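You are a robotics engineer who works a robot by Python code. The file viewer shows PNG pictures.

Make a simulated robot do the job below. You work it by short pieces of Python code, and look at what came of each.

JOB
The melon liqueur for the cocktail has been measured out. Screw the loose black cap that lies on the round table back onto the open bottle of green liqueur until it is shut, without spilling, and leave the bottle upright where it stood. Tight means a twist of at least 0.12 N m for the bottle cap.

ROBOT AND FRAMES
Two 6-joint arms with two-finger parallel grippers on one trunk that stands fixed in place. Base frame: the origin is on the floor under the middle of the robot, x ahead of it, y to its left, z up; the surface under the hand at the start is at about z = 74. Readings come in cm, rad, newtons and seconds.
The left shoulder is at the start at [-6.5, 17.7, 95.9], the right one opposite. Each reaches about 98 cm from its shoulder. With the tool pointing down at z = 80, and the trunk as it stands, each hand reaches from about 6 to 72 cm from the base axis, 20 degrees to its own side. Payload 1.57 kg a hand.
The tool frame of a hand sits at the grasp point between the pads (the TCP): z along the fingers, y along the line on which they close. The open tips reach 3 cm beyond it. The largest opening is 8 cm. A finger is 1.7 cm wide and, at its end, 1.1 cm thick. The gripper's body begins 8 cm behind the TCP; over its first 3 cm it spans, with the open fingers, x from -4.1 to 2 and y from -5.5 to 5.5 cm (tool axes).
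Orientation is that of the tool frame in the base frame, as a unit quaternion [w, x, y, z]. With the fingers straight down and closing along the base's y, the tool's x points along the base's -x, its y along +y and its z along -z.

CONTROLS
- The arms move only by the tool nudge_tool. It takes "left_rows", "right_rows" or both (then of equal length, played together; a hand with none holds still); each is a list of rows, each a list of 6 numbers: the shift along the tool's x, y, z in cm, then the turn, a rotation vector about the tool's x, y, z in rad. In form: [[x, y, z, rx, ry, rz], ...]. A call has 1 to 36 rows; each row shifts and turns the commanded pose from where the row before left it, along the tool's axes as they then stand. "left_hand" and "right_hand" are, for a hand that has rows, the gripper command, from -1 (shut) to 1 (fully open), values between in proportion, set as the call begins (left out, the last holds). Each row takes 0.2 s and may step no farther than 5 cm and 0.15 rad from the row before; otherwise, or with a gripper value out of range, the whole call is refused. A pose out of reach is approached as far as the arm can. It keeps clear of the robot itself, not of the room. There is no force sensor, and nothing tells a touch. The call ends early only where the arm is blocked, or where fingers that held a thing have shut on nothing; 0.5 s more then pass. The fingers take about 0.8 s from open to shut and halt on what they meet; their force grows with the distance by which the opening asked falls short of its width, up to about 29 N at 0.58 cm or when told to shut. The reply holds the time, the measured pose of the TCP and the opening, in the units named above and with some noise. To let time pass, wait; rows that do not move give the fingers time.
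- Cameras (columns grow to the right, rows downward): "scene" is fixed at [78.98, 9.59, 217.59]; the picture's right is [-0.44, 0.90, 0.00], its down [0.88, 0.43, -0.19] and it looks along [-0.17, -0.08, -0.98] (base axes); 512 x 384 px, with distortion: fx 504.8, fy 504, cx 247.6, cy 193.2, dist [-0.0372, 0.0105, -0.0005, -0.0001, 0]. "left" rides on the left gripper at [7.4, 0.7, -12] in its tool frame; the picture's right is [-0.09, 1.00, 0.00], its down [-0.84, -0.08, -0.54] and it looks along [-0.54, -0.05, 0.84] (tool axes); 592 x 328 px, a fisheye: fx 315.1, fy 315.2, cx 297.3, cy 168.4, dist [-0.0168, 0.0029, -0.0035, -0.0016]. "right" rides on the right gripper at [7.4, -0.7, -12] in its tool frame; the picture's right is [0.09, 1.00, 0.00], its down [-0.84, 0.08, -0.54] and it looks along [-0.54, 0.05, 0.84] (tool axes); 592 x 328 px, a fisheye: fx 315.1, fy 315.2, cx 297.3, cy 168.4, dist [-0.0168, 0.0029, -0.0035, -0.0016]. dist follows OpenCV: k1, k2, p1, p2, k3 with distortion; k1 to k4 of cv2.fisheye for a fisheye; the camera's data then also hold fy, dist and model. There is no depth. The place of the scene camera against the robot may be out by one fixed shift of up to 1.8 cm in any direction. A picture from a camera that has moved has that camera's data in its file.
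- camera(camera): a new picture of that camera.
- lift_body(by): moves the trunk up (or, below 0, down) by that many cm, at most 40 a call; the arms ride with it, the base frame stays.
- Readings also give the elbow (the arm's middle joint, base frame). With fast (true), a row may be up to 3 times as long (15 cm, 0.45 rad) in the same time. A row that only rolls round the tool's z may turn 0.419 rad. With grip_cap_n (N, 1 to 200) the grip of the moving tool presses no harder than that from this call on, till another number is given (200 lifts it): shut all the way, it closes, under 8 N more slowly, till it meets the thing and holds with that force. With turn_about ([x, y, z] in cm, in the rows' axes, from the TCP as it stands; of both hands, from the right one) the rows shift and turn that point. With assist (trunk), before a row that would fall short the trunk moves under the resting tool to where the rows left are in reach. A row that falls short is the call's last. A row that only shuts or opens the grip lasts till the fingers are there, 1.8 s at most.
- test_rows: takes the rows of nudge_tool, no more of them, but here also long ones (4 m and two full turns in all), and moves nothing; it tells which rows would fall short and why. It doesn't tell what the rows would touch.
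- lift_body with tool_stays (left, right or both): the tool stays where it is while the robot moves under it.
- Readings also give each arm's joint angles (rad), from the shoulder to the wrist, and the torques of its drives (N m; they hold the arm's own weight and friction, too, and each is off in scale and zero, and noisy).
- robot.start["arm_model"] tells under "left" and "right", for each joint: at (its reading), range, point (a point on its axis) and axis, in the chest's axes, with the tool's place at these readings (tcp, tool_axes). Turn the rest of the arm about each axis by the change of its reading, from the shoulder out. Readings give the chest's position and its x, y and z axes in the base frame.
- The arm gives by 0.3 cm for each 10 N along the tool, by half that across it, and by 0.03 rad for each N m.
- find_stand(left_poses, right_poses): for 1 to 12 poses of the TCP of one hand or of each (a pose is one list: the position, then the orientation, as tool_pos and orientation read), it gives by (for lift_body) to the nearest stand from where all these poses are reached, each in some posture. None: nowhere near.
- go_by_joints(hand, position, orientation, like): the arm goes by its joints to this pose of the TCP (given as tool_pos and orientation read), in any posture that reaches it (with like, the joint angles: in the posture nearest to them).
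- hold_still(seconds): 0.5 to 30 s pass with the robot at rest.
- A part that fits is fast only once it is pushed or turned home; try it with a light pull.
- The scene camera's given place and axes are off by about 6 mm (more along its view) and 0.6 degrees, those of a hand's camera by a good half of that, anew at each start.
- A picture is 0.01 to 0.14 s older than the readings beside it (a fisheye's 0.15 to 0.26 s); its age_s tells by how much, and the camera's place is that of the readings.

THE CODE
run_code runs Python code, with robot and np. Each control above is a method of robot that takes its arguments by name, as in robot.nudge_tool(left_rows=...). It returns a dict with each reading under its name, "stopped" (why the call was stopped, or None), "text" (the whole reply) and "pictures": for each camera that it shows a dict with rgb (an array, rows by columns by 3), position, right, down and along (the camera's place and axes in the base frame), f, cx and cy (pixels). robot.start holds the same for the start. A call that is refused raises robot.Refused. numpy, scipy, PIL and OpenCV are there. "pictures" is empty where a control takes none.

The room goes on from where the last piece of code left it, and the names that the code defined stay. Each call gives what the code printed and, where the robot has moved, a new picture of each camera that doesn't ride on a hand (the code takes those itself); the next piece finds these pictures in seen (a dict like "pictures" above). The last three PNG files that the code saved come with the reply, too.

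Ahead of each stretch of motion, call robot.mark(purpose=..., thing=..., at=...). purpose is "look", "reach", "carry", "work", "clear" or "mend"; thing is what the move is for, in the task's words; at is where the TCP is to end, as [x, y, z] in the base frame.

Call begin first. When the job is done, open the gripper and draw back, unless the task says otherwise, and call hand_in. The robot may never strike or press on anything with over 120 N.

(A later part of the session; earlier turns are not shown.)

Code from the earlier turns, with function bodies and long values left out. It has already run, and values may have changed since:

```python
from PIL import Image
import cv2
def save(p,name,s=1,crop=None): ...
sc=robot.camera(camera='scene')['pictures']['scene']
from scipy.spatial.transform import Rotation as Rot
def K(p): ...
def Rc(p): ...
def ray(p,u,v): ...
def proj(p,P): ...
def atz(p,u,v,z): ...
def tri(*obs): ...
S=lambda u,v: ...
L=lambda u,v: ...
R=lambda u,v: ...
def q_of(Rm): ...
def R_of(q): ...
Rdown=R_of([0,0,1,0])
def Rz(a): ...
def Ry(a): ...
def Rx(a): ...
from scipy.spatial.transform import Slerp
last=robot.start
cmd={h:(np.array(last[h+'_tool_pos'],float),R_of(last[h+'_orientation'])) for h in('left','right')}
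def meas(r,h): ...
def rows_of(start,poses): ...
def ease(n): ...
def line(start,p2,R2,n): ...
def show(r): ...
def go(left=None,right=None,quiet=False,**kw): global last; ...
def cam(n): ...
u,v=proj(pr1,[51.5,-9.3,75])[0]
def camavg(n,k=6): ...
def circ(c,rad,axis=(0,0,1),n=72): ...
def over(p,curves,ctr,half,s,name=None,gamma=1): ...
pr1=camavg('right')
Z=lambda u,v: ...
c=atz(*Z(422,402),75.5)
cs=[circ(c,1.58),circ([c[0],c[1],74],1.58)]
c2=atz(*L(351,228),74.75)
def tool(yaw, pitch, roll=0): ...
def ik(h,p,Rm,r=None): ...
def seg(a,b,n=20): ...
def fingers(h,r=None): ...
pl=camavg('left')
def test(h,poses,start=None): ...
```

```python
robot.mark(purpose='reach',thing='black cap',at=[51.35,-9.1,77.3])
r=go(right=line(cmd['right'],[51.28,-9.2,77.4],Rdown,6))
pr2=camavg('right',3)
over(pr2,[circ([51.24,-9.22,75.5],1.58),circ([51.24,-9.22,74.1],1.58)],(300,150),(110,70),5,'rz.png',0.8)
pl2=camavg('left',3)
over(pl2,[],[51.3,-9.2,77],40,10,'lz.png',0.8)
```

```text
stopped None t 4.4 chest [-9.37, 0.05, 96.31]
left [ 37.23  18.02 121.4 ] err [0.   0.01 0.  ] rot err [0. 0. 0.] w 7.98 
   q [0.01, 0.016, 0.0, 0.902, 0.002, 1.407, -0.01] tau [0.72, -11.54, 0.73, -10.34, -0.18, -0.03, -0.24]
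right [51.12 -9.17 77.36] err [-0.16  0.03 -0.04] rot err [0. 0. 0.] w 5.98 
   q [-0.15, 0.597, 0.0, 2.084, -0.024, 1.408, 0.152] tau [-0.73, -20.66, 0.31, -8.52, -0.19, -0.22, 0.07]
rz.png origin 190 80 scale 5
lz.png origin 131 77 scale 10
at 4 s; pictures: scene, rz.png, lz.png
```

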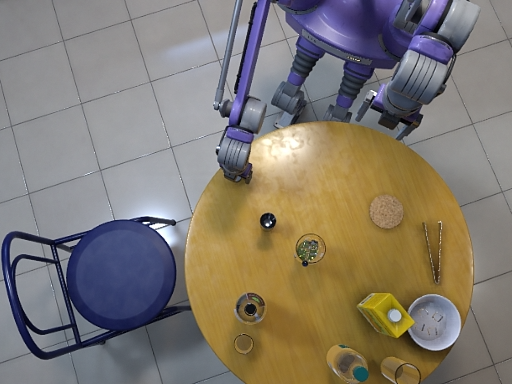

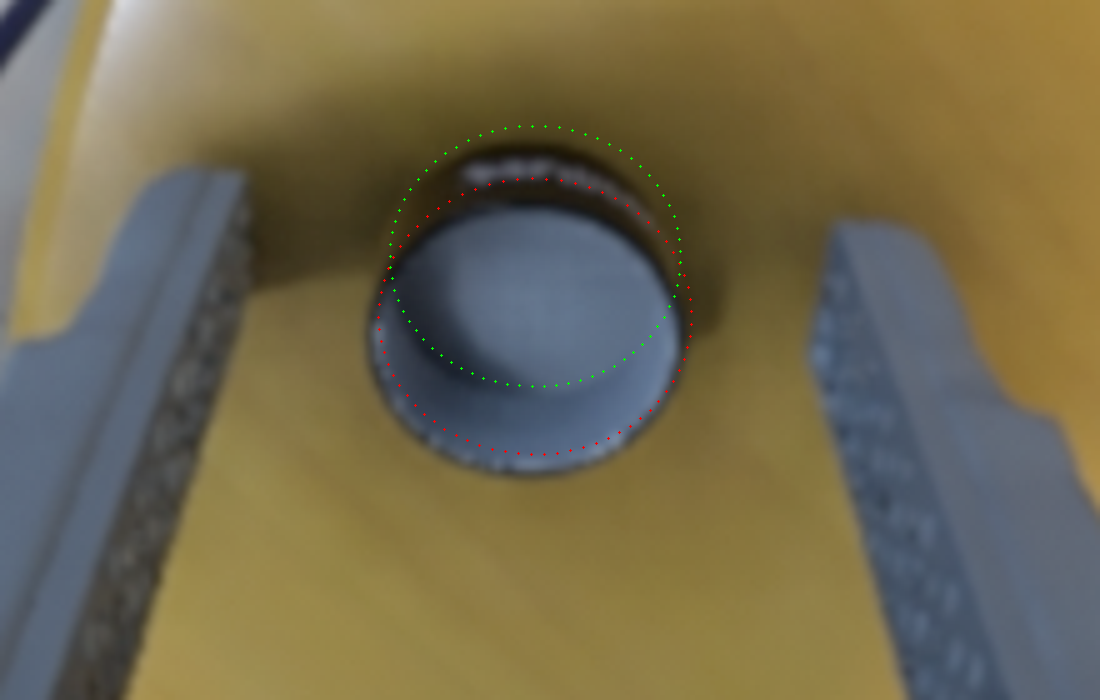

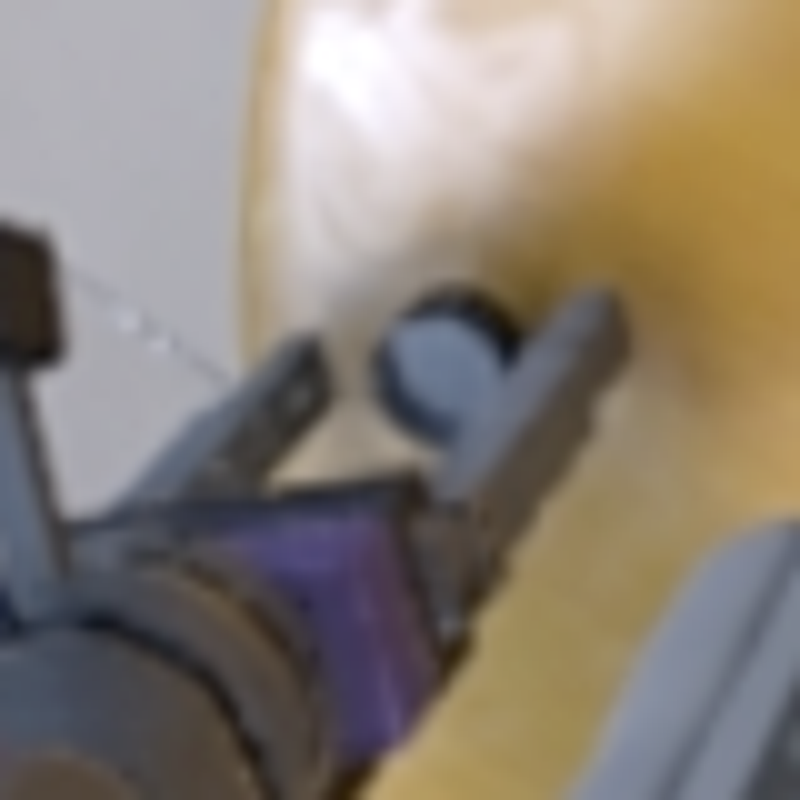

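```python
robot.mark(purpose='reach',thing='black cap',at=[51.5,-9.2,77.35])
ps=line(cmd['right'],[51.6,-9.2,77.35],Rdown,2)
r=go(right=ps+[ps[-1]]*4,right_hand=-1,grip_cap_n=15)
pr3=camavg('right',3)
over(pr3,fingers('right'),(300,150),(110,70),5,'rz.png',0.8)
# candidate handover poses
for yawH in(90,80):
  for rr in(-90,0,90):
    print('R',yawH,rr,ik('right',[46,-3,100],tool(yawH,0,rr))[0])
  for rl in(-90,0,90,180):
    print('L',yawH,rl,ik('left',[46,3,100],tool(yawH-180,0,rl))[0])
```

```text
stopped None t 6.0 chest [-9.38, 0.05, 96.31]
left [ 37.22  18.02 121.41] err [-0.01  0.01  0.01] rot err [0. 0. 0.] w 7.98 
   q [0.01, 0.016, 0.0, 0.902, 0.002, 1.407, -0.01] tau [0.63, -11.74, 1.14, -10.02, -0.18, -0.03, -0.28]
right [51.53 -9.04 77.48] err [-0.07  0.16  0.13] rot err [0. 0. 0.] w 3.28 
   q [-0.15, 0.606, 0.0, 2.077, -0.024, 1.408, 0.152] tau [-0.44, -19.94, -0.31, -8.22, -0.13, -0.2, 0.13]
rz.png origin 190 80 scale 5
R 90 -90 [ 0.144  0.467  0.     2.173  1.571  1.715 -0.164]
R 90 0 [0.144 0.467 0.    2.173 1.571 1.715 1.407]
R 90 90 [0.144 0.467 0.    2.173 1.571 1.715 2.977]
L 90 -90 [0.142 0.467 0.    2.173 1.571 1.713 2.977]
L 90 0 [0.142 0.467 0.    2.173 1.571 1.713 1.407]
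L 90 90 [ 0.142  0.467  0.     2.173  1.571  1.713 -0.164]
L 90 180 [ 0.142  0.467  0.     2.173  1.571  1.713 -1.735]
R 80 -90 [ 0.148  0.388  0.     2.242  1.599  1.547 -0.162]
R 80 0 [0.148 0.388 0.    2.242 1.599 1.547 1.408]
R 80 90 [0.148 0.388 0.    2.242 1.599 1.547 2.979]
L 80 -90 [0.126 0.548 0.    2.099 1.541 1.869 2.971]
L 80 0 [0.126 0.548 0.    2.099 1.541 1.869 1.4  ]
L 80 90 [ 0.126  0.548  0.     2.099  1.541  1.869 -0.171]
L 80 180 [ 0.126  0.548  0.     2.099  1.541  1.869 -1.741]
at 6 s; pictures: scene, rz.png
```

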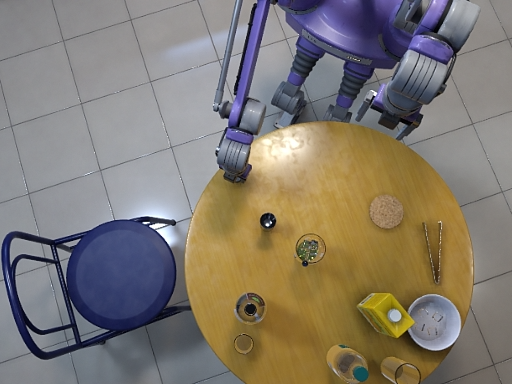

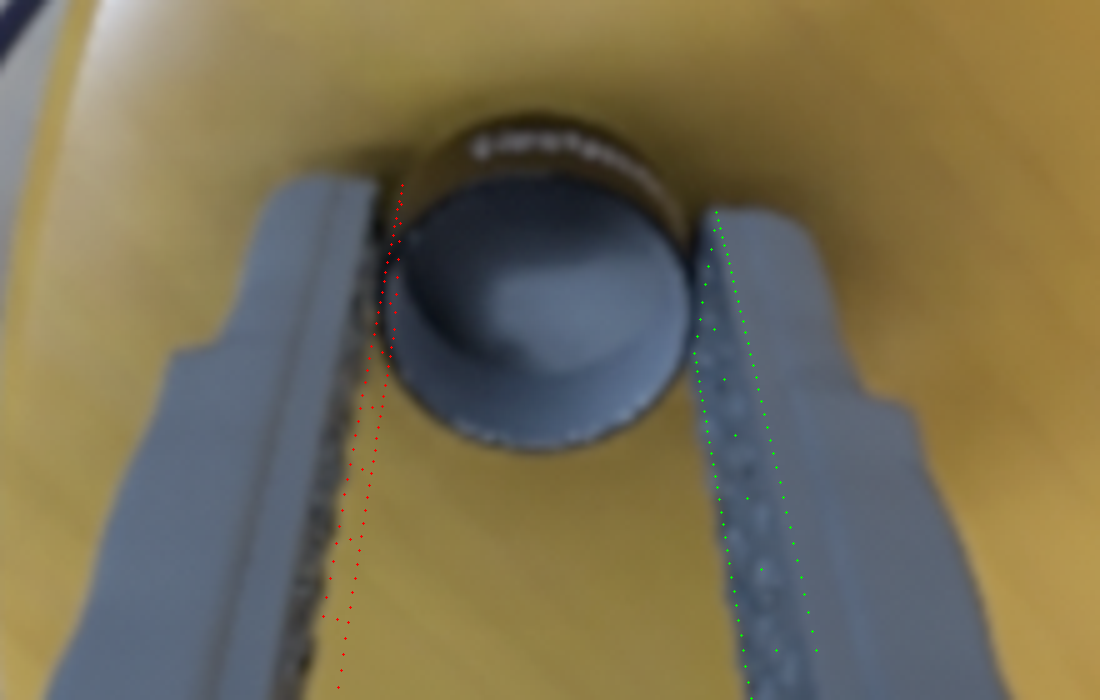

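```python
import time
t=robot.camera(camera='right');print(t['text'])
r=robot.hold_still(seconds=0.5);last=r;show(r)
pr3=camavg('right',3)
over(pr3,fingers('right'),(300,150),(70,50),8,'rz.png',0.7)
```

```text
taken
stopped None t 6.5 chest [-9.38, 0.05, 96.3]
left [ 37.21  18.02 121.4 ] err [-0.02  0.01  0.  ] rot err [0. 0. 0.] w 7.98 
   q [0.01, 0.014, 0.0, 0.902, 0.002, 1.407, -0.01] tau [0.92, -11.61, 0.4, -10.47, -0.22, -0.1, -0.27]
right [51.53 -9.04 77.48] err [-0.07  0.16  0.13] rot err [ 0.    -0.002  0.   ] w 3.28 
   q [-0.15, 0.606, 0.0, 2.077, -0.026, 1.407, 0.152] tau [-1.22, -20.65, 0.85, -8.1, -0.1, -0.11, 0.04]
rz.png origin 230 100 scale 8
at 7 s; pictures: scene, rz.png
```

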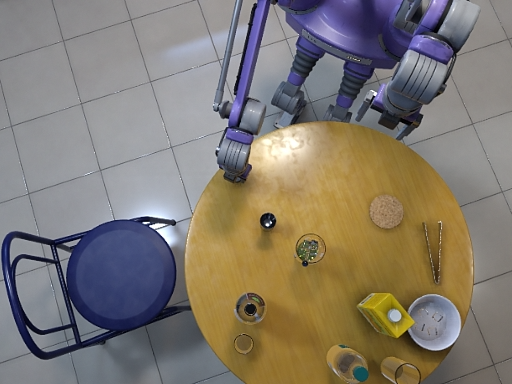

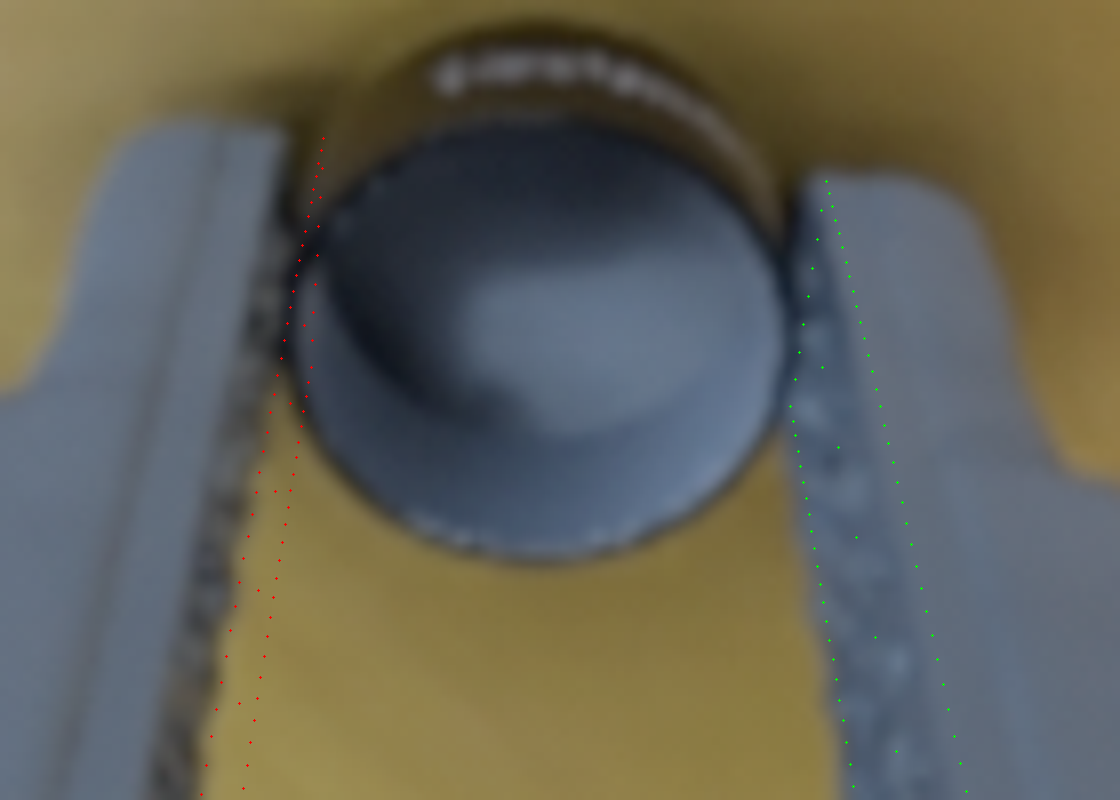

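```python
def bez(P,s):
    P=[np.array(p,float) for p in P]
    while len(P)>1: P=[a+(b-a)*s for a,b in zip(P[:-1],P[1:])]
    return P[0]
def trap(n,a=0.25):
    t=np.arange(1,n+1)/n;v=1/(1-a)
    return np.where(t<a,v*t*t/(2*a),np.where(t>1-a,1-v*(1-t)**2/(2*a),v*(t-a/2)))
def lims(h,ps):
    rw=np.array(rows_of(cmd[h],ps));print(h,len(ps),'max step',np.linalg.norm(rw[:,:3],axis=1).max().round(2),np.linalg.norm(rw[:,3:],axis=1).max().round(3))
n=21;ss=trap(n,.2)
p0=cmd['right'][0]
psR=[(bez([p0,p0+[0,0,14],[47,-3,98]],s),Rx(90*max(0,(s-.08)/.92))@Rdown@Rz(90*max(0,(s-.08)/.92))) for s in ss]
print(np.abs(psR[-1][1]-tool(90,0,0)).max())
p0=cmd['left'][0]
psL=[(bez([p0,[46,20,102],[47,8,98]],s),Rx(-90*s)@Rdown) for s in ss]
lims('right',psR);lims('left',psL)
t=robot.test_rows(left_rows=rows_of(cmd['left'],psL),right_rows=rows_of(cmd['right'],psR));print(t['text'])
if 'every row' in t['text']:
    robot.mark(purpose='carry',thing='black cap',at=[47,-3,98])
    r=go(left=psL,right=psR,left_hand=0.3)
    pl4=camavg('left',4);pr4=camavg('right',4);r4=r
    save(pl4,'l.png',2);save(pr4,'r.png',2)
```

```text
2.2204460492503136e-16
right 21 max step 1.54 0.144
left 21 max step 2.23 0.093
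every row is in reach
stopped None t 11.0 chest [-9.37, 0.04, 96.31]
left [47.12  7.97 98.05] err [ 0.12 -0.03  0.05] rot err [-0.004  0.001 -0.001] w 5.18 
   q [0.23, 0.557, 0.0, 2.189, 1.574, 1.803, -0.164] tau [1.5, -18.58, 0.8, -8.7, 0.76, 0.03, -0.26]
right [46.97 -3.08 98.03] err [-0.03 -0.08  0.03] rot err [-0.004  0.002  0.002] w 3.23 
   q [0.14, 0.531, 0.0, 2.204, 1.567, 1.712, 1.408] tau [-0.2, -18.59, 0.44, -8.34, 0.9, -0.1, -0.01]
at 11 s; pictures: scene, l.png, r.png
```

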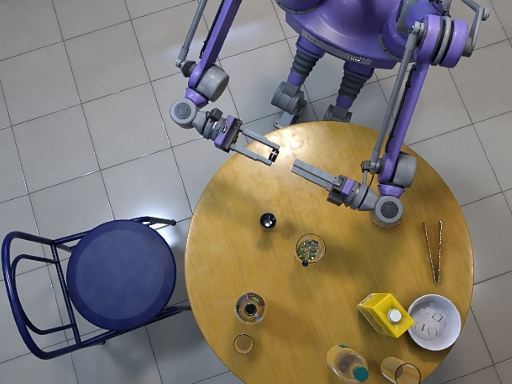

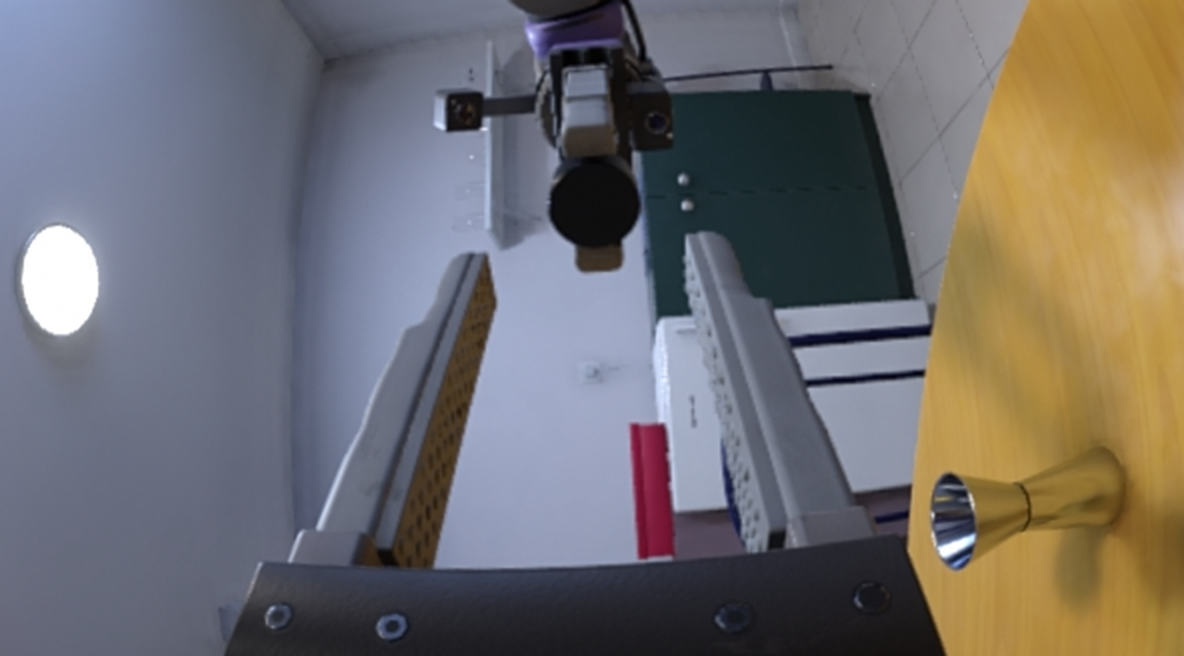

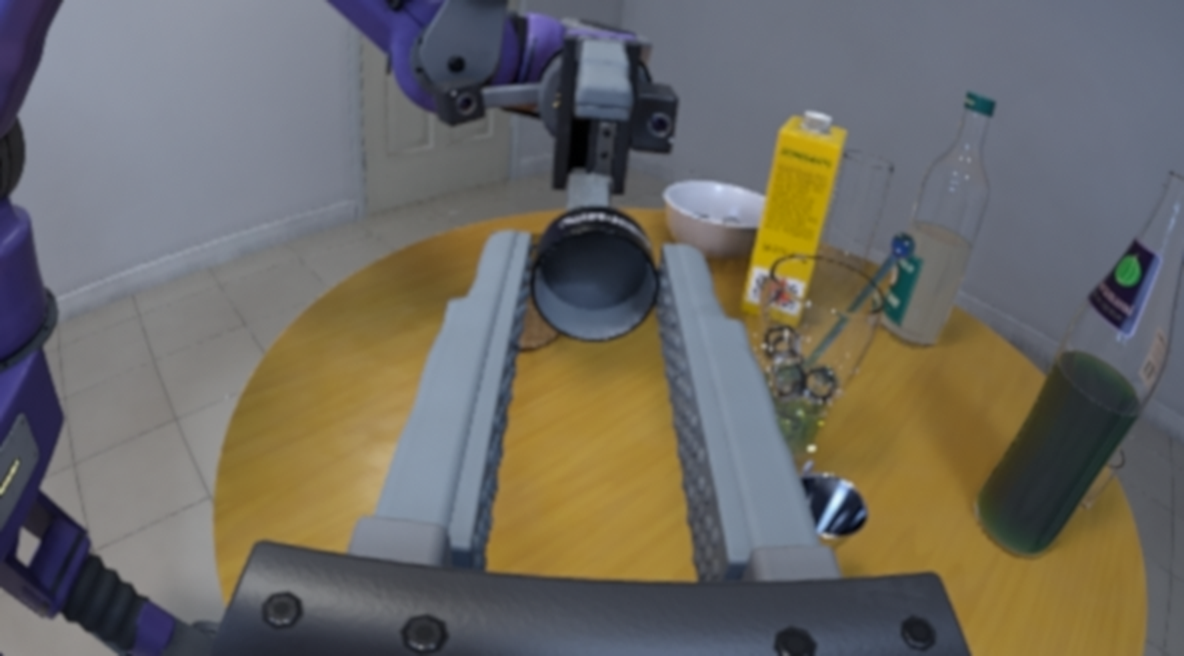

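```python
from scipy.optimize import least_squares
def px(o,s,u,v): return np.array([o[0]+u/s-.5,o[1]+v/s-.5])
nom={'left':dict(pl4,position=np.array([7.4,.7,-12])),'right':dict(pr4,position=np.array([7.4,-.7,-12]))}
for h,p in(('left',pl4),('right',pr4)):
    tp,Rm=meas(r4,h)
    for k in('right','down','along'): nom[h][k]=Rm.T@p[k]
    nom[h]['position']=Rm.T@(p['position']-tp);print(h,nom[h]['position'])
obs={'right':[(1,-1,5.98,px((170,90),5,345,127)),(-1,-1,5.98,px((170,90),5,349,255)),(1,1,5.98,px((170,90),5,935,174)),(-1,1,5.98,px((170,90),5,908,305)),(1,-1,3.28,px((230,100),8,288,128)),(1,1,3.28,px((230,100),8,808,172))],
 'left':[(1,-1,7.98,px((160,90),5,296,195)),(-1,-1,7.98,px((160,90),5,322,322)),(1,1,7.98,px((160,90),5,1043,133)),(-1,1,7.98,px((160,90),5,1039,262))]}
def adj(p,x):
    q=dict(p);Rm=Rc(p);q['position']=p['position']+Rm@x[:3];R2=Rm@Rot.from_rotvec(x[3:6]).as_matrix()
    q['right'],q['down'],q['along']=R2.T;return q
def res(x):
    o=[]
    for i,h in enumerate(('left','right')):
        c=adj(nom[h],x[6*i:6*i+6])
        for sx,sy,w,uv in obs[h]: o+=list((proj(c,[sx*x[12],sy*(w/2+x[13]),3+x[14]])[0]-uv)/0.5)
        o+=list(x[6*i:6*i+3]/.25)+list(x[6*i+3:6*i+6]/.005)
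    return o+[x[13]/.1,x[14]/.05]
f=least_squares(res,np.r_[np.zeros(12),.8,0,0]);print(f.x,f.cost)
cal={'left':f.x[:6],'right':f.x[6:12]}
cl=adj(pl4,cal['left']);cr=adj(pr4,cal['right'])
tp,Rm=meas(r4,'right')
cs=[circ(tp+Rm@[0,0,1.85],1.63,Rm[:,2]),circ(tp+Rm@[0,0,3.4],1.63,Rm[:,2])]
a=over(cl,cs+fingers('right'),tp+Rm@[0,0,3],45,8,gamma=.7);b=over(cr,cs+fingers('left'),tp+Rm@[0,0,4],60,6,gamma=.7)
Image.fromarray(np.hstack([a,b])).save('h.png')
over(cr,[circ([82.8,10.5,74],4),circ([82.8,10.5,88],4),circ([82.8,10.5,100],1.5),circ([82.8,10.5,104],1.5)],(530,180),(62,110),5,'b.png',.7)
```

```text
left [  7.436   0.62  -11.982]
right [  7.351  -0.799 -11.968]
[ 0.221 -0.041 -0.188  0.001  0.002 -0.001  0.181 -0.005  0.307 -0.001  0.    -0.001  0.782  0.032 -0.005] 6.995566826740973
b.png origin 468 70 scale 5
at 11 s; pictures: h.png, b.png
```

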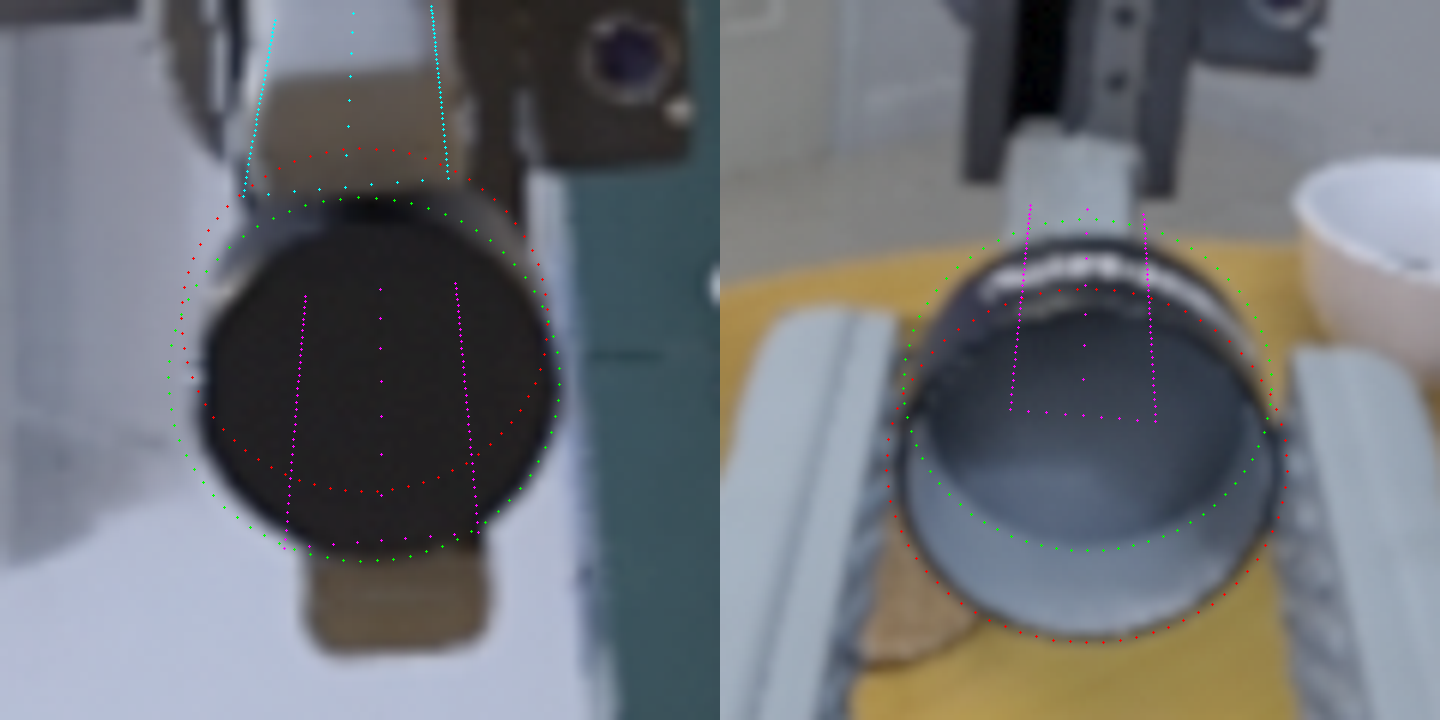

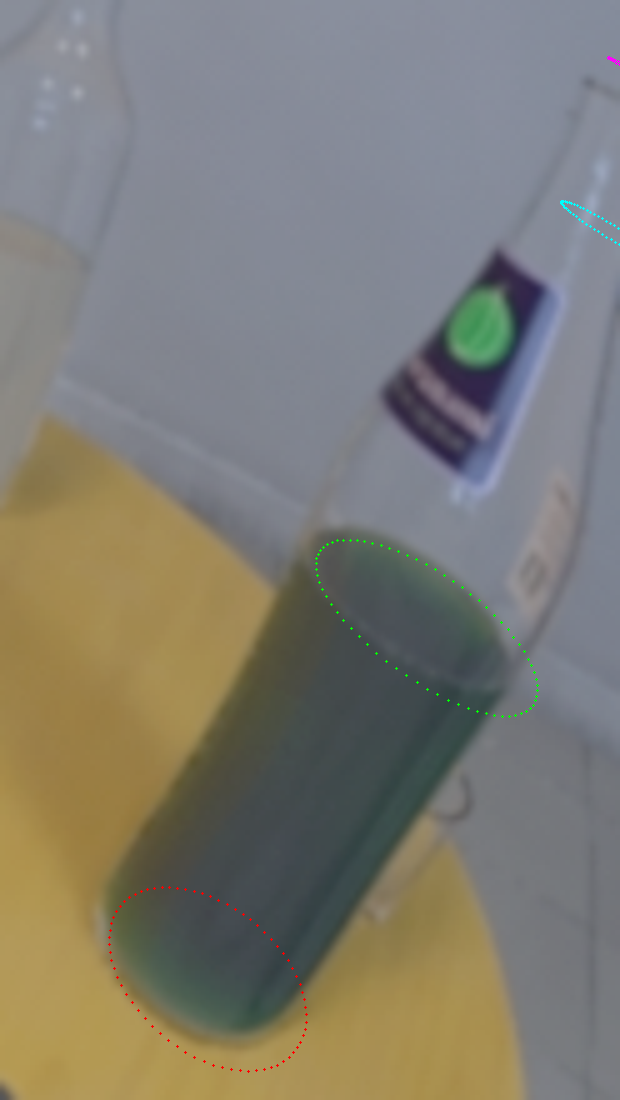

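```python
robot.mark(purpose='reach',thing='black cap',at=[47.0,1.95,97.93])
r=go(left=line(cmd['left'],[47.0,1.95,97.93],cmd['left'][1],6))
def both():
    return adj(camavg('left',4),cal['left']),adj(camavg('right',4),cal['right'])
cl,cr=both()
tp,Rm=meas(r,'right')
cs=[circ(tp+Rm@[0,0,1.85],1.6,Rm[:,2]),circ(tp+Rm@[0,0,3.4],1.6,Rm[:,2])]
a=over(cl,cs+fingers('left'),tp+Rm@[0,0,3],60,6,gamma=.7);b=over(cr,cs+fingers('left'),tp+Rm@[0,0,4],60,6,gamma=.7)
Image.fromarray(np.hstack([a,b])).save('h.png')
```

```text
stopped None t 12.6 chest [-9.37, 0.05, 96.31]
left [47.16  1.86 97.88] err [ 0.16 -0.09 -0.05] rot err [-0.004  0.001 -0.001] w 5.18 
   q [0.117, 0.534, 0.0, 2.21, 1.573, 1.691, -0.164] tau [1.22, -19.25, 0.87, -8.92, 0.82, 0.07, -0.24]
right [46.96 -3.09 98.03] err [-0.04 -0.09  0.03] rot err [-0.004  0.002  0.002] w 3.23 
   q [0.14, 0.531, 0.0, 2.204, 1.567, 1.712, 1.407] tau [0.36, -19.18, -0.03, -8.58, 0.93, -0.04, 0.07]
at 13 s; pictures: scene, h.png
```

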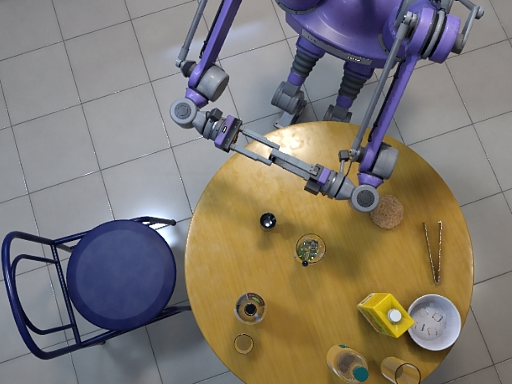

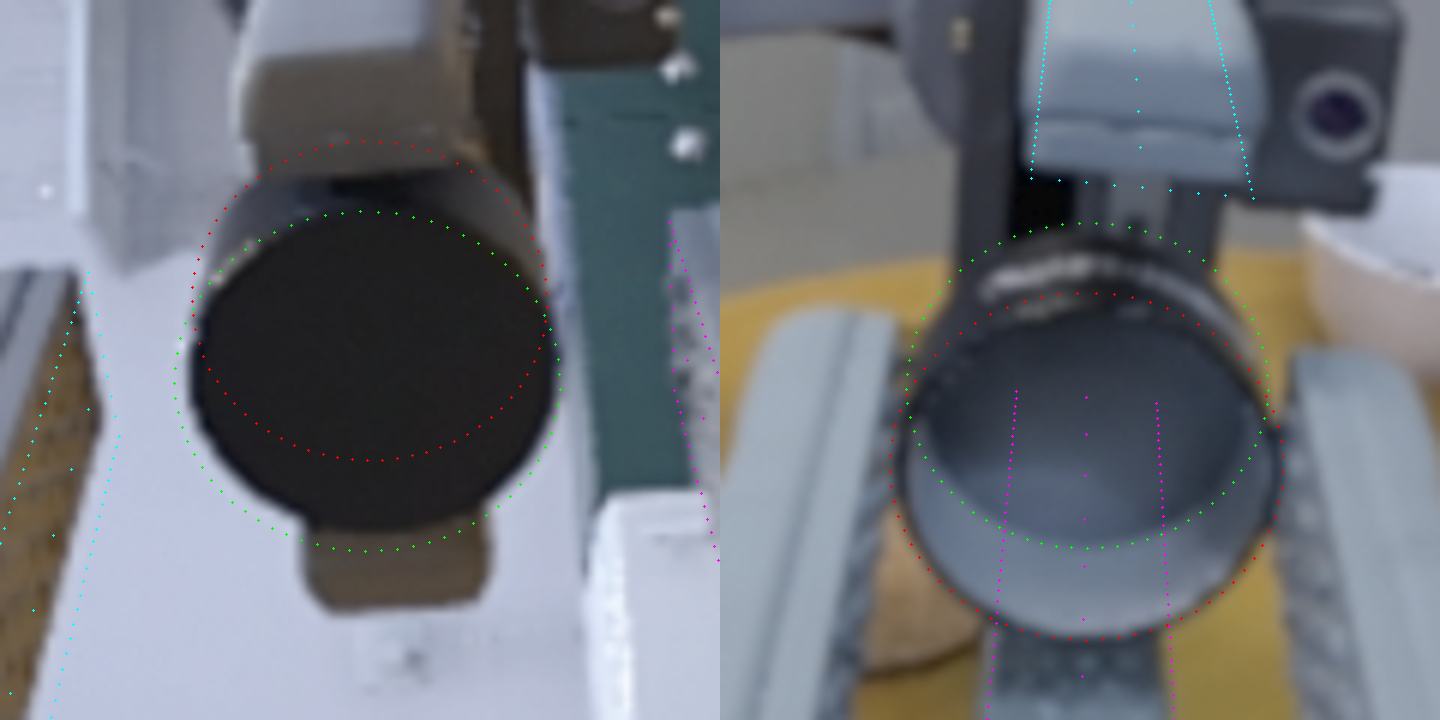

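```python
robot.mark(purpose='reach',thing='black cap',at=[46.97,1.9,97.93])
ps=line(cmd['left'],[46.83,1.97,97.95],cmd['left'][1],1)
r=go(left=ps*5,left_hand=-1,grip_cap_n=200)
cl,cr=both()
tp,Rm=meas(r,'right')
cs=[circ(tp+Rm@[0,0,1.85],1.6,Rm[:,2]),circ(tp+Rm@[0,0,3.3],1.55,Rm[:,2])]
a=over(cl,cs+fingers('left'),tp+Rm@[0,0,3],60,6,gamma=.7);b=over(cr,cs+fingers('left'),tp+Rm@[0,0,4],60,6,gamma=.7)
Image.fromarray(np.hstack([a,b])).save('h.png')
```

```text
stopped None t 13.7 chest [-9.37, 0.05, 96.31]
left [46.99  2.01 98.01] err [0.16 0.04 0.06] rot err [-0.004  0.001 -0.001] w 3.26 
   q [0.119, 0.531, 0.0, 2.213, 1.574, 1.691, -0.164] tau [0.83, -17.95, 0.84, -8.71, 0.61, 0.11, -0.23]
right [46.95 -3.08 98.02] err [-0.05 -0.08  0.02] rot err [-0.005  0.001  0.003] w 3.23 
   q [0.14, 0.531, 0.0, 2.204, 1.567, 1.712, 1.407] tau [0.51, -18.66, 0.49, -7.99, 1.07, -0.1, 0.01]
at 14 s; pictures: scene, h.png
```

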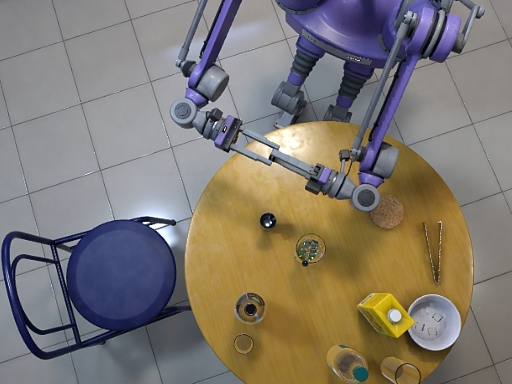

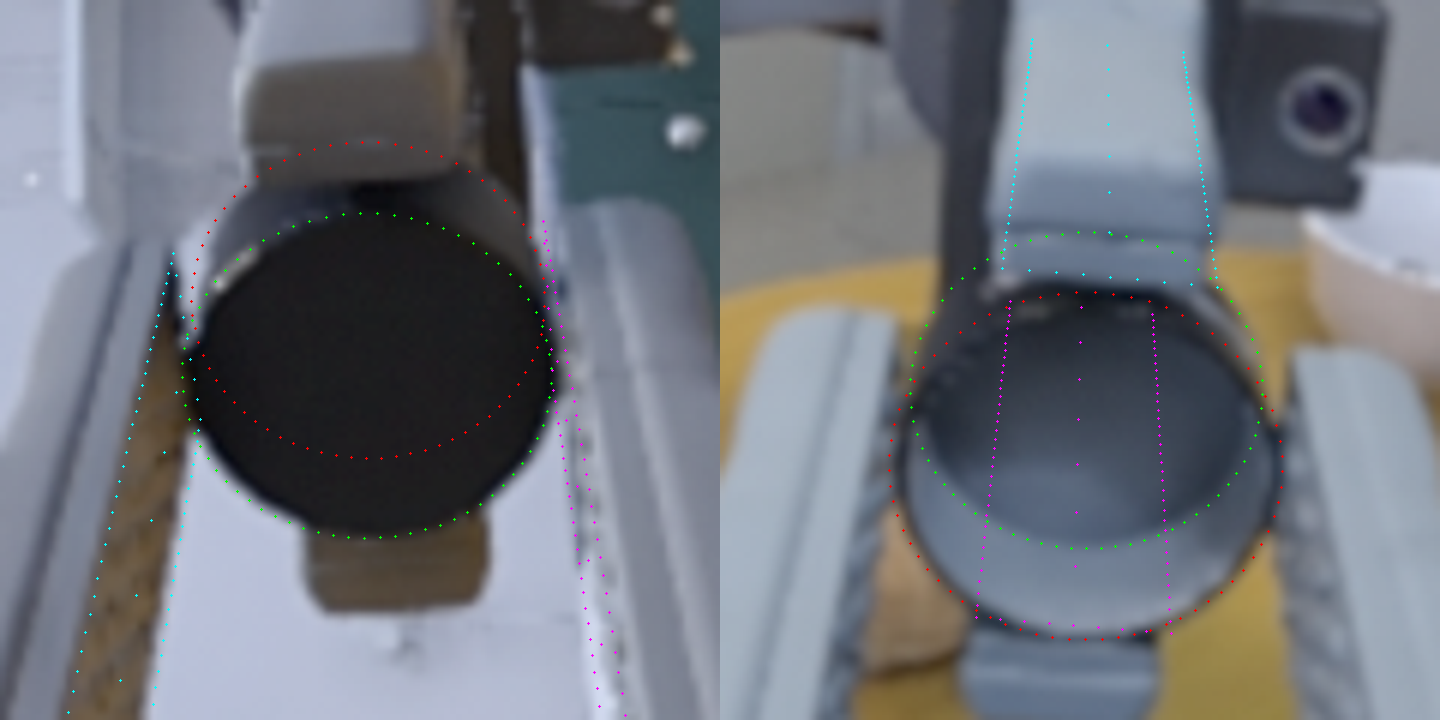

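```python
E=np.array([atz(*S(u,v),74)[:2]-[-.77,1.1] for u,v in[(60,600),(620,45),(1216,620),(200,240),(1050,220),(200,1000)]])
ft=least_squares(lambda x:np.linalg.norm(E-x[:2],axis=1)-x[2],[60,25,40]);print('table',ft.x)
n=27;ss=trap(n,.15)
p0=cmd['right'][0];d35=np.array([np.cos(np.radians(35)),np.sin(np.radians(35)),0])
pre=np.array([82.5,10.7,100.2])-9*d35
cl01=lambda s,a,b:min(1,max(0,(s-a)/(b-a)))
psR=[cmd['right']]*3+[(bez([p0,p0+[0,-10,0],pre-16*d35,pre],s),tool(90-55*cl01(s,.1,.9),0,0)) for s in ss]
p0=cmd['left'][0]
psL=[cmd['left']]*3+[(bez([p0,p0+[0,9,0],[46,12,110],[46,10,114]],s),Rx(-90*(1-cl01(s,.07,1)))@Rdown@Rz(-140*cl01(s,.07,1))) for s in ss]
lims('right',psR);lims('left',psL)
print(ik('left',*psL[-1])[0],ik('left',[48,-2,105],psL[-1][1])[0],ik('right',np.array([48,-2,100])-d35,psR[-1][1])[0])
t=robot.test_rows(left_rows=rows_of(cmd['left'],psL),right_rows=rows_of(cmd['right'],psR));print(t['text'])
if 'every row' in t['text']:
    robot.mark(purpose='reach',thing='bottle of green liqueur',at=pre.round(1).tolist())
    r=go(left=psL,right=psR,right_hand=0.6)
    cl5,cr5=both();r5=r
    save(cl5,'l.png',2);save(cr5,'r.png',2)
```

```text
table [61.139 25.461 41.207]
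right 30 max step 2.1 0.052
left 30 max step 1.01 0.136
[-0.169  0.228  0.     1.086 -0.028  1.409  2.615] [-0.385  0.345  0.     1.336 -0.062  1.419  2.834] [-0.07   0.116  0.     2.438  1.825  0.562  1.26 ]
every row is in reach
stopped None t 20.6 chest [-9.37, 0.05, 96.31]
left [ 46.05  10.15 113.95] err [ 0.05  0.15 -0.05] rot err [ 0.002 -0.001  0.   ] w 3.26 
   q [-0.168, 0.23, 0.0, 1.086, -0.03, 1.408, 2.613] tau [0.23, -15.58, 0.8, -11.22, -0.22, -0.06, -0.27]
right [ 75.07   5.56 100.06] err [-0.058  0.022 -0.14 ] rot err [0.    0.003 0.003] w 6.42 
   q [-0.169, 0.74, 0.0, 1.918, 1.868, 0.464, 1.213] tau [-1.51, -24.02, 0.23, -10.87, 0.4, -0.04, 0.0]
at 21 s; pictures: scene, l.png, r.png
```

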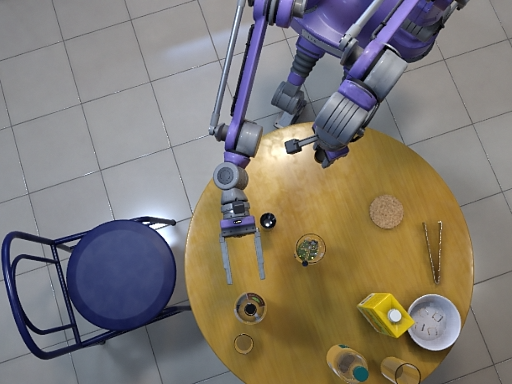

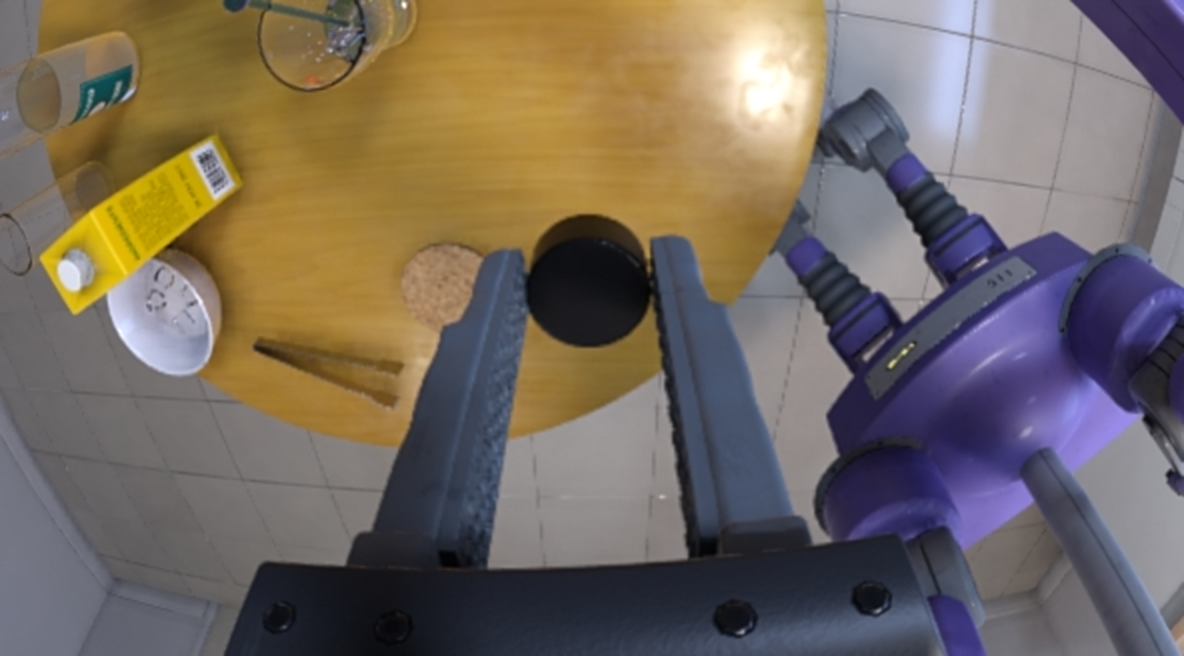

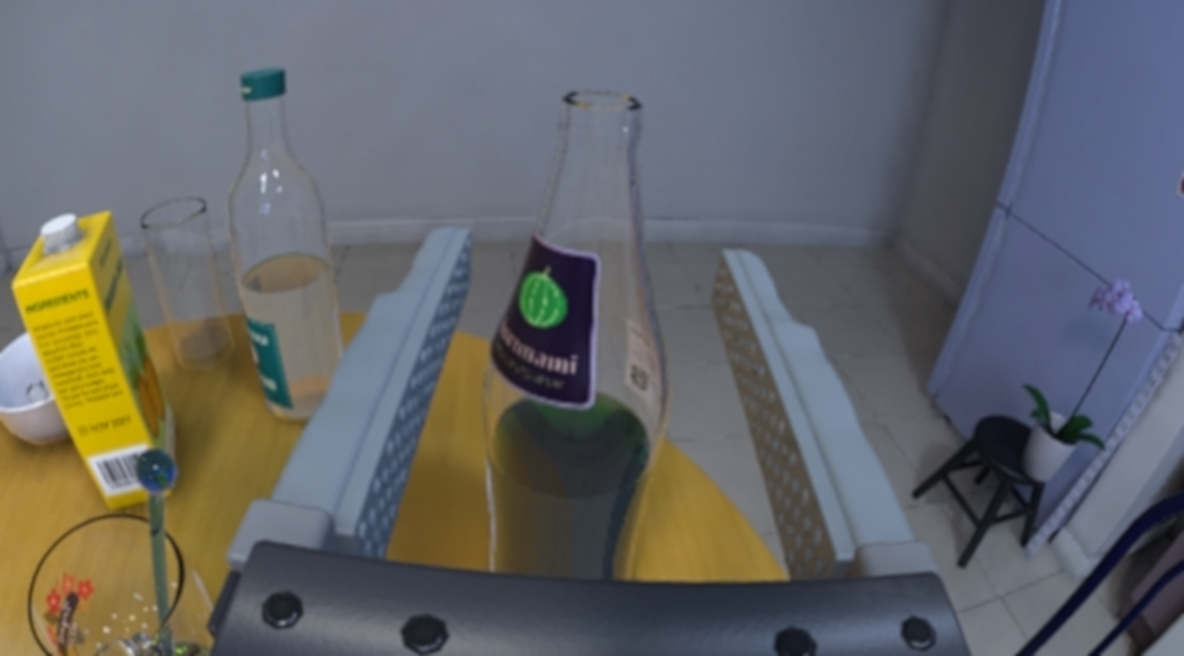

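```python
cr4=adj(pr4,cal['right'])
cr5=adj(camavg('right',12),cal['right'])
B=lambda u,v:(cr4,*px((468,70),5,u,v)); C=lambda u,v:(cr5,u/2-.5,v/2-.5)
print('melon',tri(B(480,328),C(543,300)))
print('label tr',tri(B(563,292),C(599,256)),'br',tri(B(483,493),C(592,407)))
print('liquid',tri(B(410,610),C(571,443)))
sc2=dict(sc,position=sc['position']-[-.77,1.1,0])
print('mouth',tri((sc2,*px((220,280),12,367,354)),C(602,101)))
o1,d1=ray(*C(563,99));o2,d2=ray(*C(641,103));print('ang',np.arccos(d1@d2),o1)
over(cr5,[],(298,90),(50,55),10,'rz.png')
im=np.array(Image.open('rz.png')).astype(float);im=np.clip((im-im.mean((0,1)))*3+140,0,255);Image.fromarray(im.astype(np.uint8)).save('rz.png')
```

```text
melon (array([80.03, 10.92, 96.35]), [0.35, 0.35])
label tr (array([80.54,  9.14, 98.44]), [0.36, 0.36]) br (array([79.54,  8.18, 93.29]), [0.37, 0.37])
liquid (array([82.28, 10.65, 88.16]), [0.31, 0.31])
mouth (array([ 82.66,  10.54, 103.09]), [0.03, 0.03])
ang 0.12131639707671965 [ 65.085  -0.98  107.324]
rz.png origin 248 35 scale 10
at 21 s; pictures: rz.png
```

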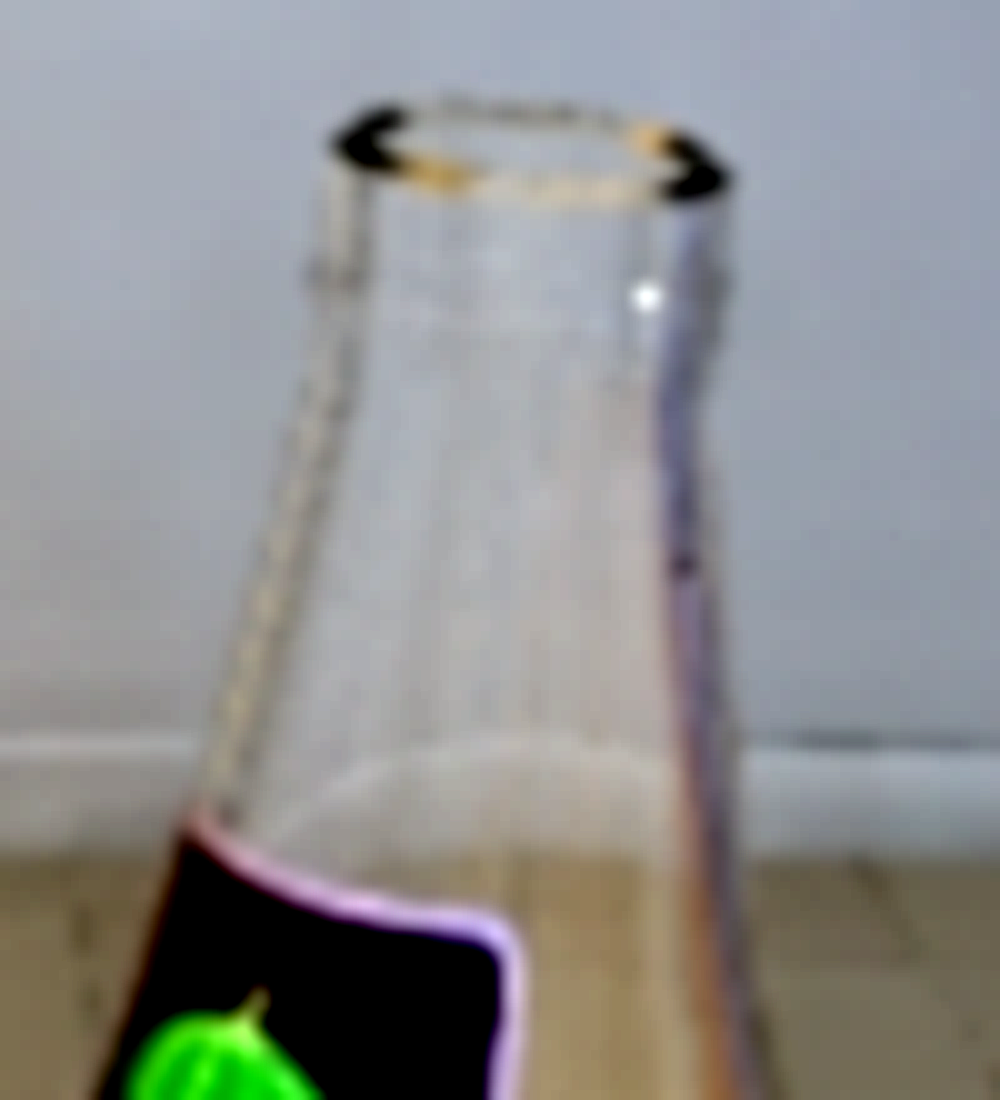

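```python
bx=np.array([82.6,10.5])
def prof(p,u,v,bx):
    o,d=ray(p,u,v);t=((bx-o[:2])@d[:2])/(d[:2]@d[:2]);X=o+t*d;return round(np.linalg.norm(X[:2]-bx),2),round(X[2],2)
for u,v in[(330,142),(305,272),(300,400),(262,560),(222,700),(185,825),(735,180),(732,300),(712,420),(722,570),(738,720),(755,900),(785,1090)]:
    print(u,v,prof(cr5,*px((248,35),10,u,v),bx))
for u,v in[(492,350),(484,405),(670,400),(655,320),(490,540),(635,550)]: print(prof(*C(u,v),bx))
tp,Rm=meas(r5,'left')
over(cl5,[circ(tp+Rm@[0,0,1.8],1.55,Rm[:,2]),circ(tp+Rm@[0,0,3.2],1.55,Rm[:,2])],tp+Rm@[0,0,2.5],45,10,'lz.png',.6)
```

```text
330 142 (np.float64(1.35), np.float64(103.09))
305 272 (np.float64(1.46), np.float64(102.18))
300 400 (np.float64(1.43), np.float64(101.26))
262 560 (np.float64(1.61), np.float64(100.08))
222 700 (np.float64(1.83), np.float64(99.02))
185 825 (np.float64(2.05), np.float64(98.04))
735 180 (np.float64(1.34), np.float64(103.1))
732 300 (np.float64(1.42), np.float64(102.26))
712 420 (np.float64(1.38), np.float64(101.39))
722 570 (np.float64(1.58), np.float64(100.32))
738 720 (np.float64(1.82), np.float64(99.23))
755 900 (np.float64(2.12), np.float64(97.87))
785 1090 (np.float64(2.54), np.float64(96.39))
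(np.float64(3.49), np.float64(93.12))
(np.float64(3.85), np.float64(90.36))
(np.float64(3.96), np.float64(91.56))
(np.float64(2.8), np.float64(95.06))
(np.float64(3.8), np.float64(81.21))
(np.float64(3.83), np.float64(81.47))
lz.png origin 244 92 scale 10
at 21 s; pictures: lz.png
```

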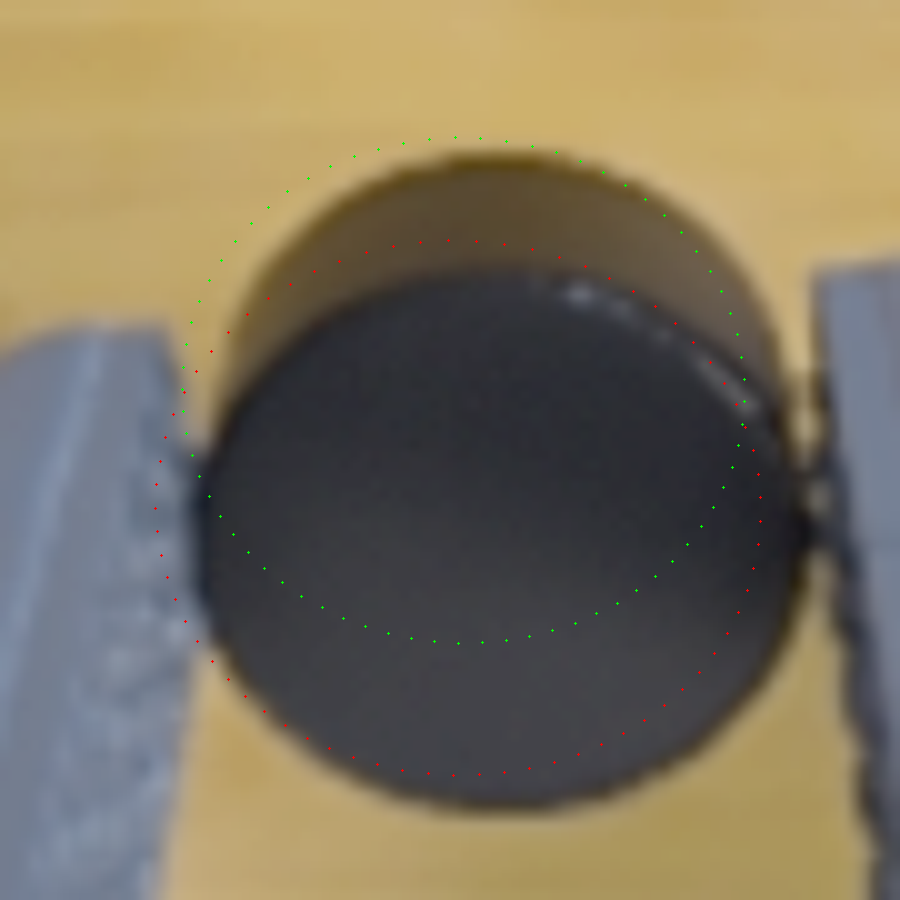

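```python
def camoff(r):
    for h in('left','right'):
        tp,Rm=meas(r,h)
        for i in range(2):
            p=cam(h);print(h,Rm.T@(p['position']-tp),Rm.T@p['along'],'tcp by cam',p['position']-Rm@[7.4,.7 if h=='left' else -.7,-12],'read',tp,'cmd',cmd[h][0])
camoff(r5)
G=np.array([82.55,10.5,99.85])-0.5*d35
robot.mark(purpose='reach',thing='bottle of green liqueur',at=G.round(1).tolist())
r=go(right=line(cmd['right'],G,cmd['right'][1],7))
cr6=adj(camavg('right',8),cal['right']);r6=r
save(cr6,'r.png',2)
over(cr6,[circ([82.6,10.5,103.1],1.35)]+fingers('right'),(298,130),(110,80),5,'rz.png')
camoff(r)
```

```text
left [  7.41    0.855 -12.277] [-0.538 -0.051  0.842] tcp by cam [ 45.958  10.024 114.226] read [ 46.05  10.15 113.95] cmd [ 46.  10. 114.]
left [  7.41    0.855 -12.277] [-0.538 -0.051  0.842] tcp by cam [ 45.958  10.024 114.226] read [ 46.05  10.15 113.95] cmd [ 46.  10. 114.]
right [  7.381  -0.613 -12.206] [-0.541  0.053  0.839] tcp by cam [ 74.951   5.37  100.041] read [ 75.07   5.56 100.06] cmd [ 75.128   5.538 100.2  ]
right [  7.381  -0.613 -12.206] [-0.541  0.053  0.839] tcp by cam [ 74.951   5.37  100.041] read [ 75.07   5.56 100.06] cmd [ 75.128   5.538 100.2  ]
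stopped None t 22.4 chest [-9.37, 0.05, 96.31]
left [ 46.04  10.16 113.94] err [ 0.04  0.16 -0.06] rot err [ 0.     0.    -0.002] w 3.26 
   q [-0.168, 0.23, 0.0, 1.086, -0.028, 1.408, 2.611] tau [0.28, -16.0, 0.6, -11.26, -0.13, -0.01, -0.31]
right [82.07 10.23 99.81] err [-0.07   0.017 -0.04 ] rot err [0.001 0.005 0.001] w 6.42 
   q [-0.218, 1.012, 0.0, 1.66, 1.899, 0.419, 1.178] tau [-2.09, -27.15, 0.15, -11.41, 0.41, 0.04, 0.0]
rz.png origin 188 50 scale 5
left [  7.422   0.845 -12.27 ] [-0.538 -0.051  0.841] tcp by cam [ 45.963  10.035 114.21 ] read [ 46.04  10.16 113.94] cmd [ 46.  10. 114.]
left [  7.422   0.845 -12.27 ] [-0.538 -0.051  0.841] tcp by cam [ 45.963  10.035 114.21 ] read [ 46.04  10.16 113.94] cmd [ 46.  10. 114.]
right [  7.299  -0.723 -12.069] [-0.54  0.05  0.84] tcp by cam [81.999 10.209 99.709] read [82.07 10.23 99.81] cmd [82.14  10.213 99.85 ]
right [  7.299  -0.723 -12.069] [-0.54  0.05  0.84] tcp by cam [81.999 10.209 99.709] read [82.07 10.23 99.81] cmd [82.14  10.213 99.85 ]
at 22 s; pictures: scene, r.png, rz.png
```

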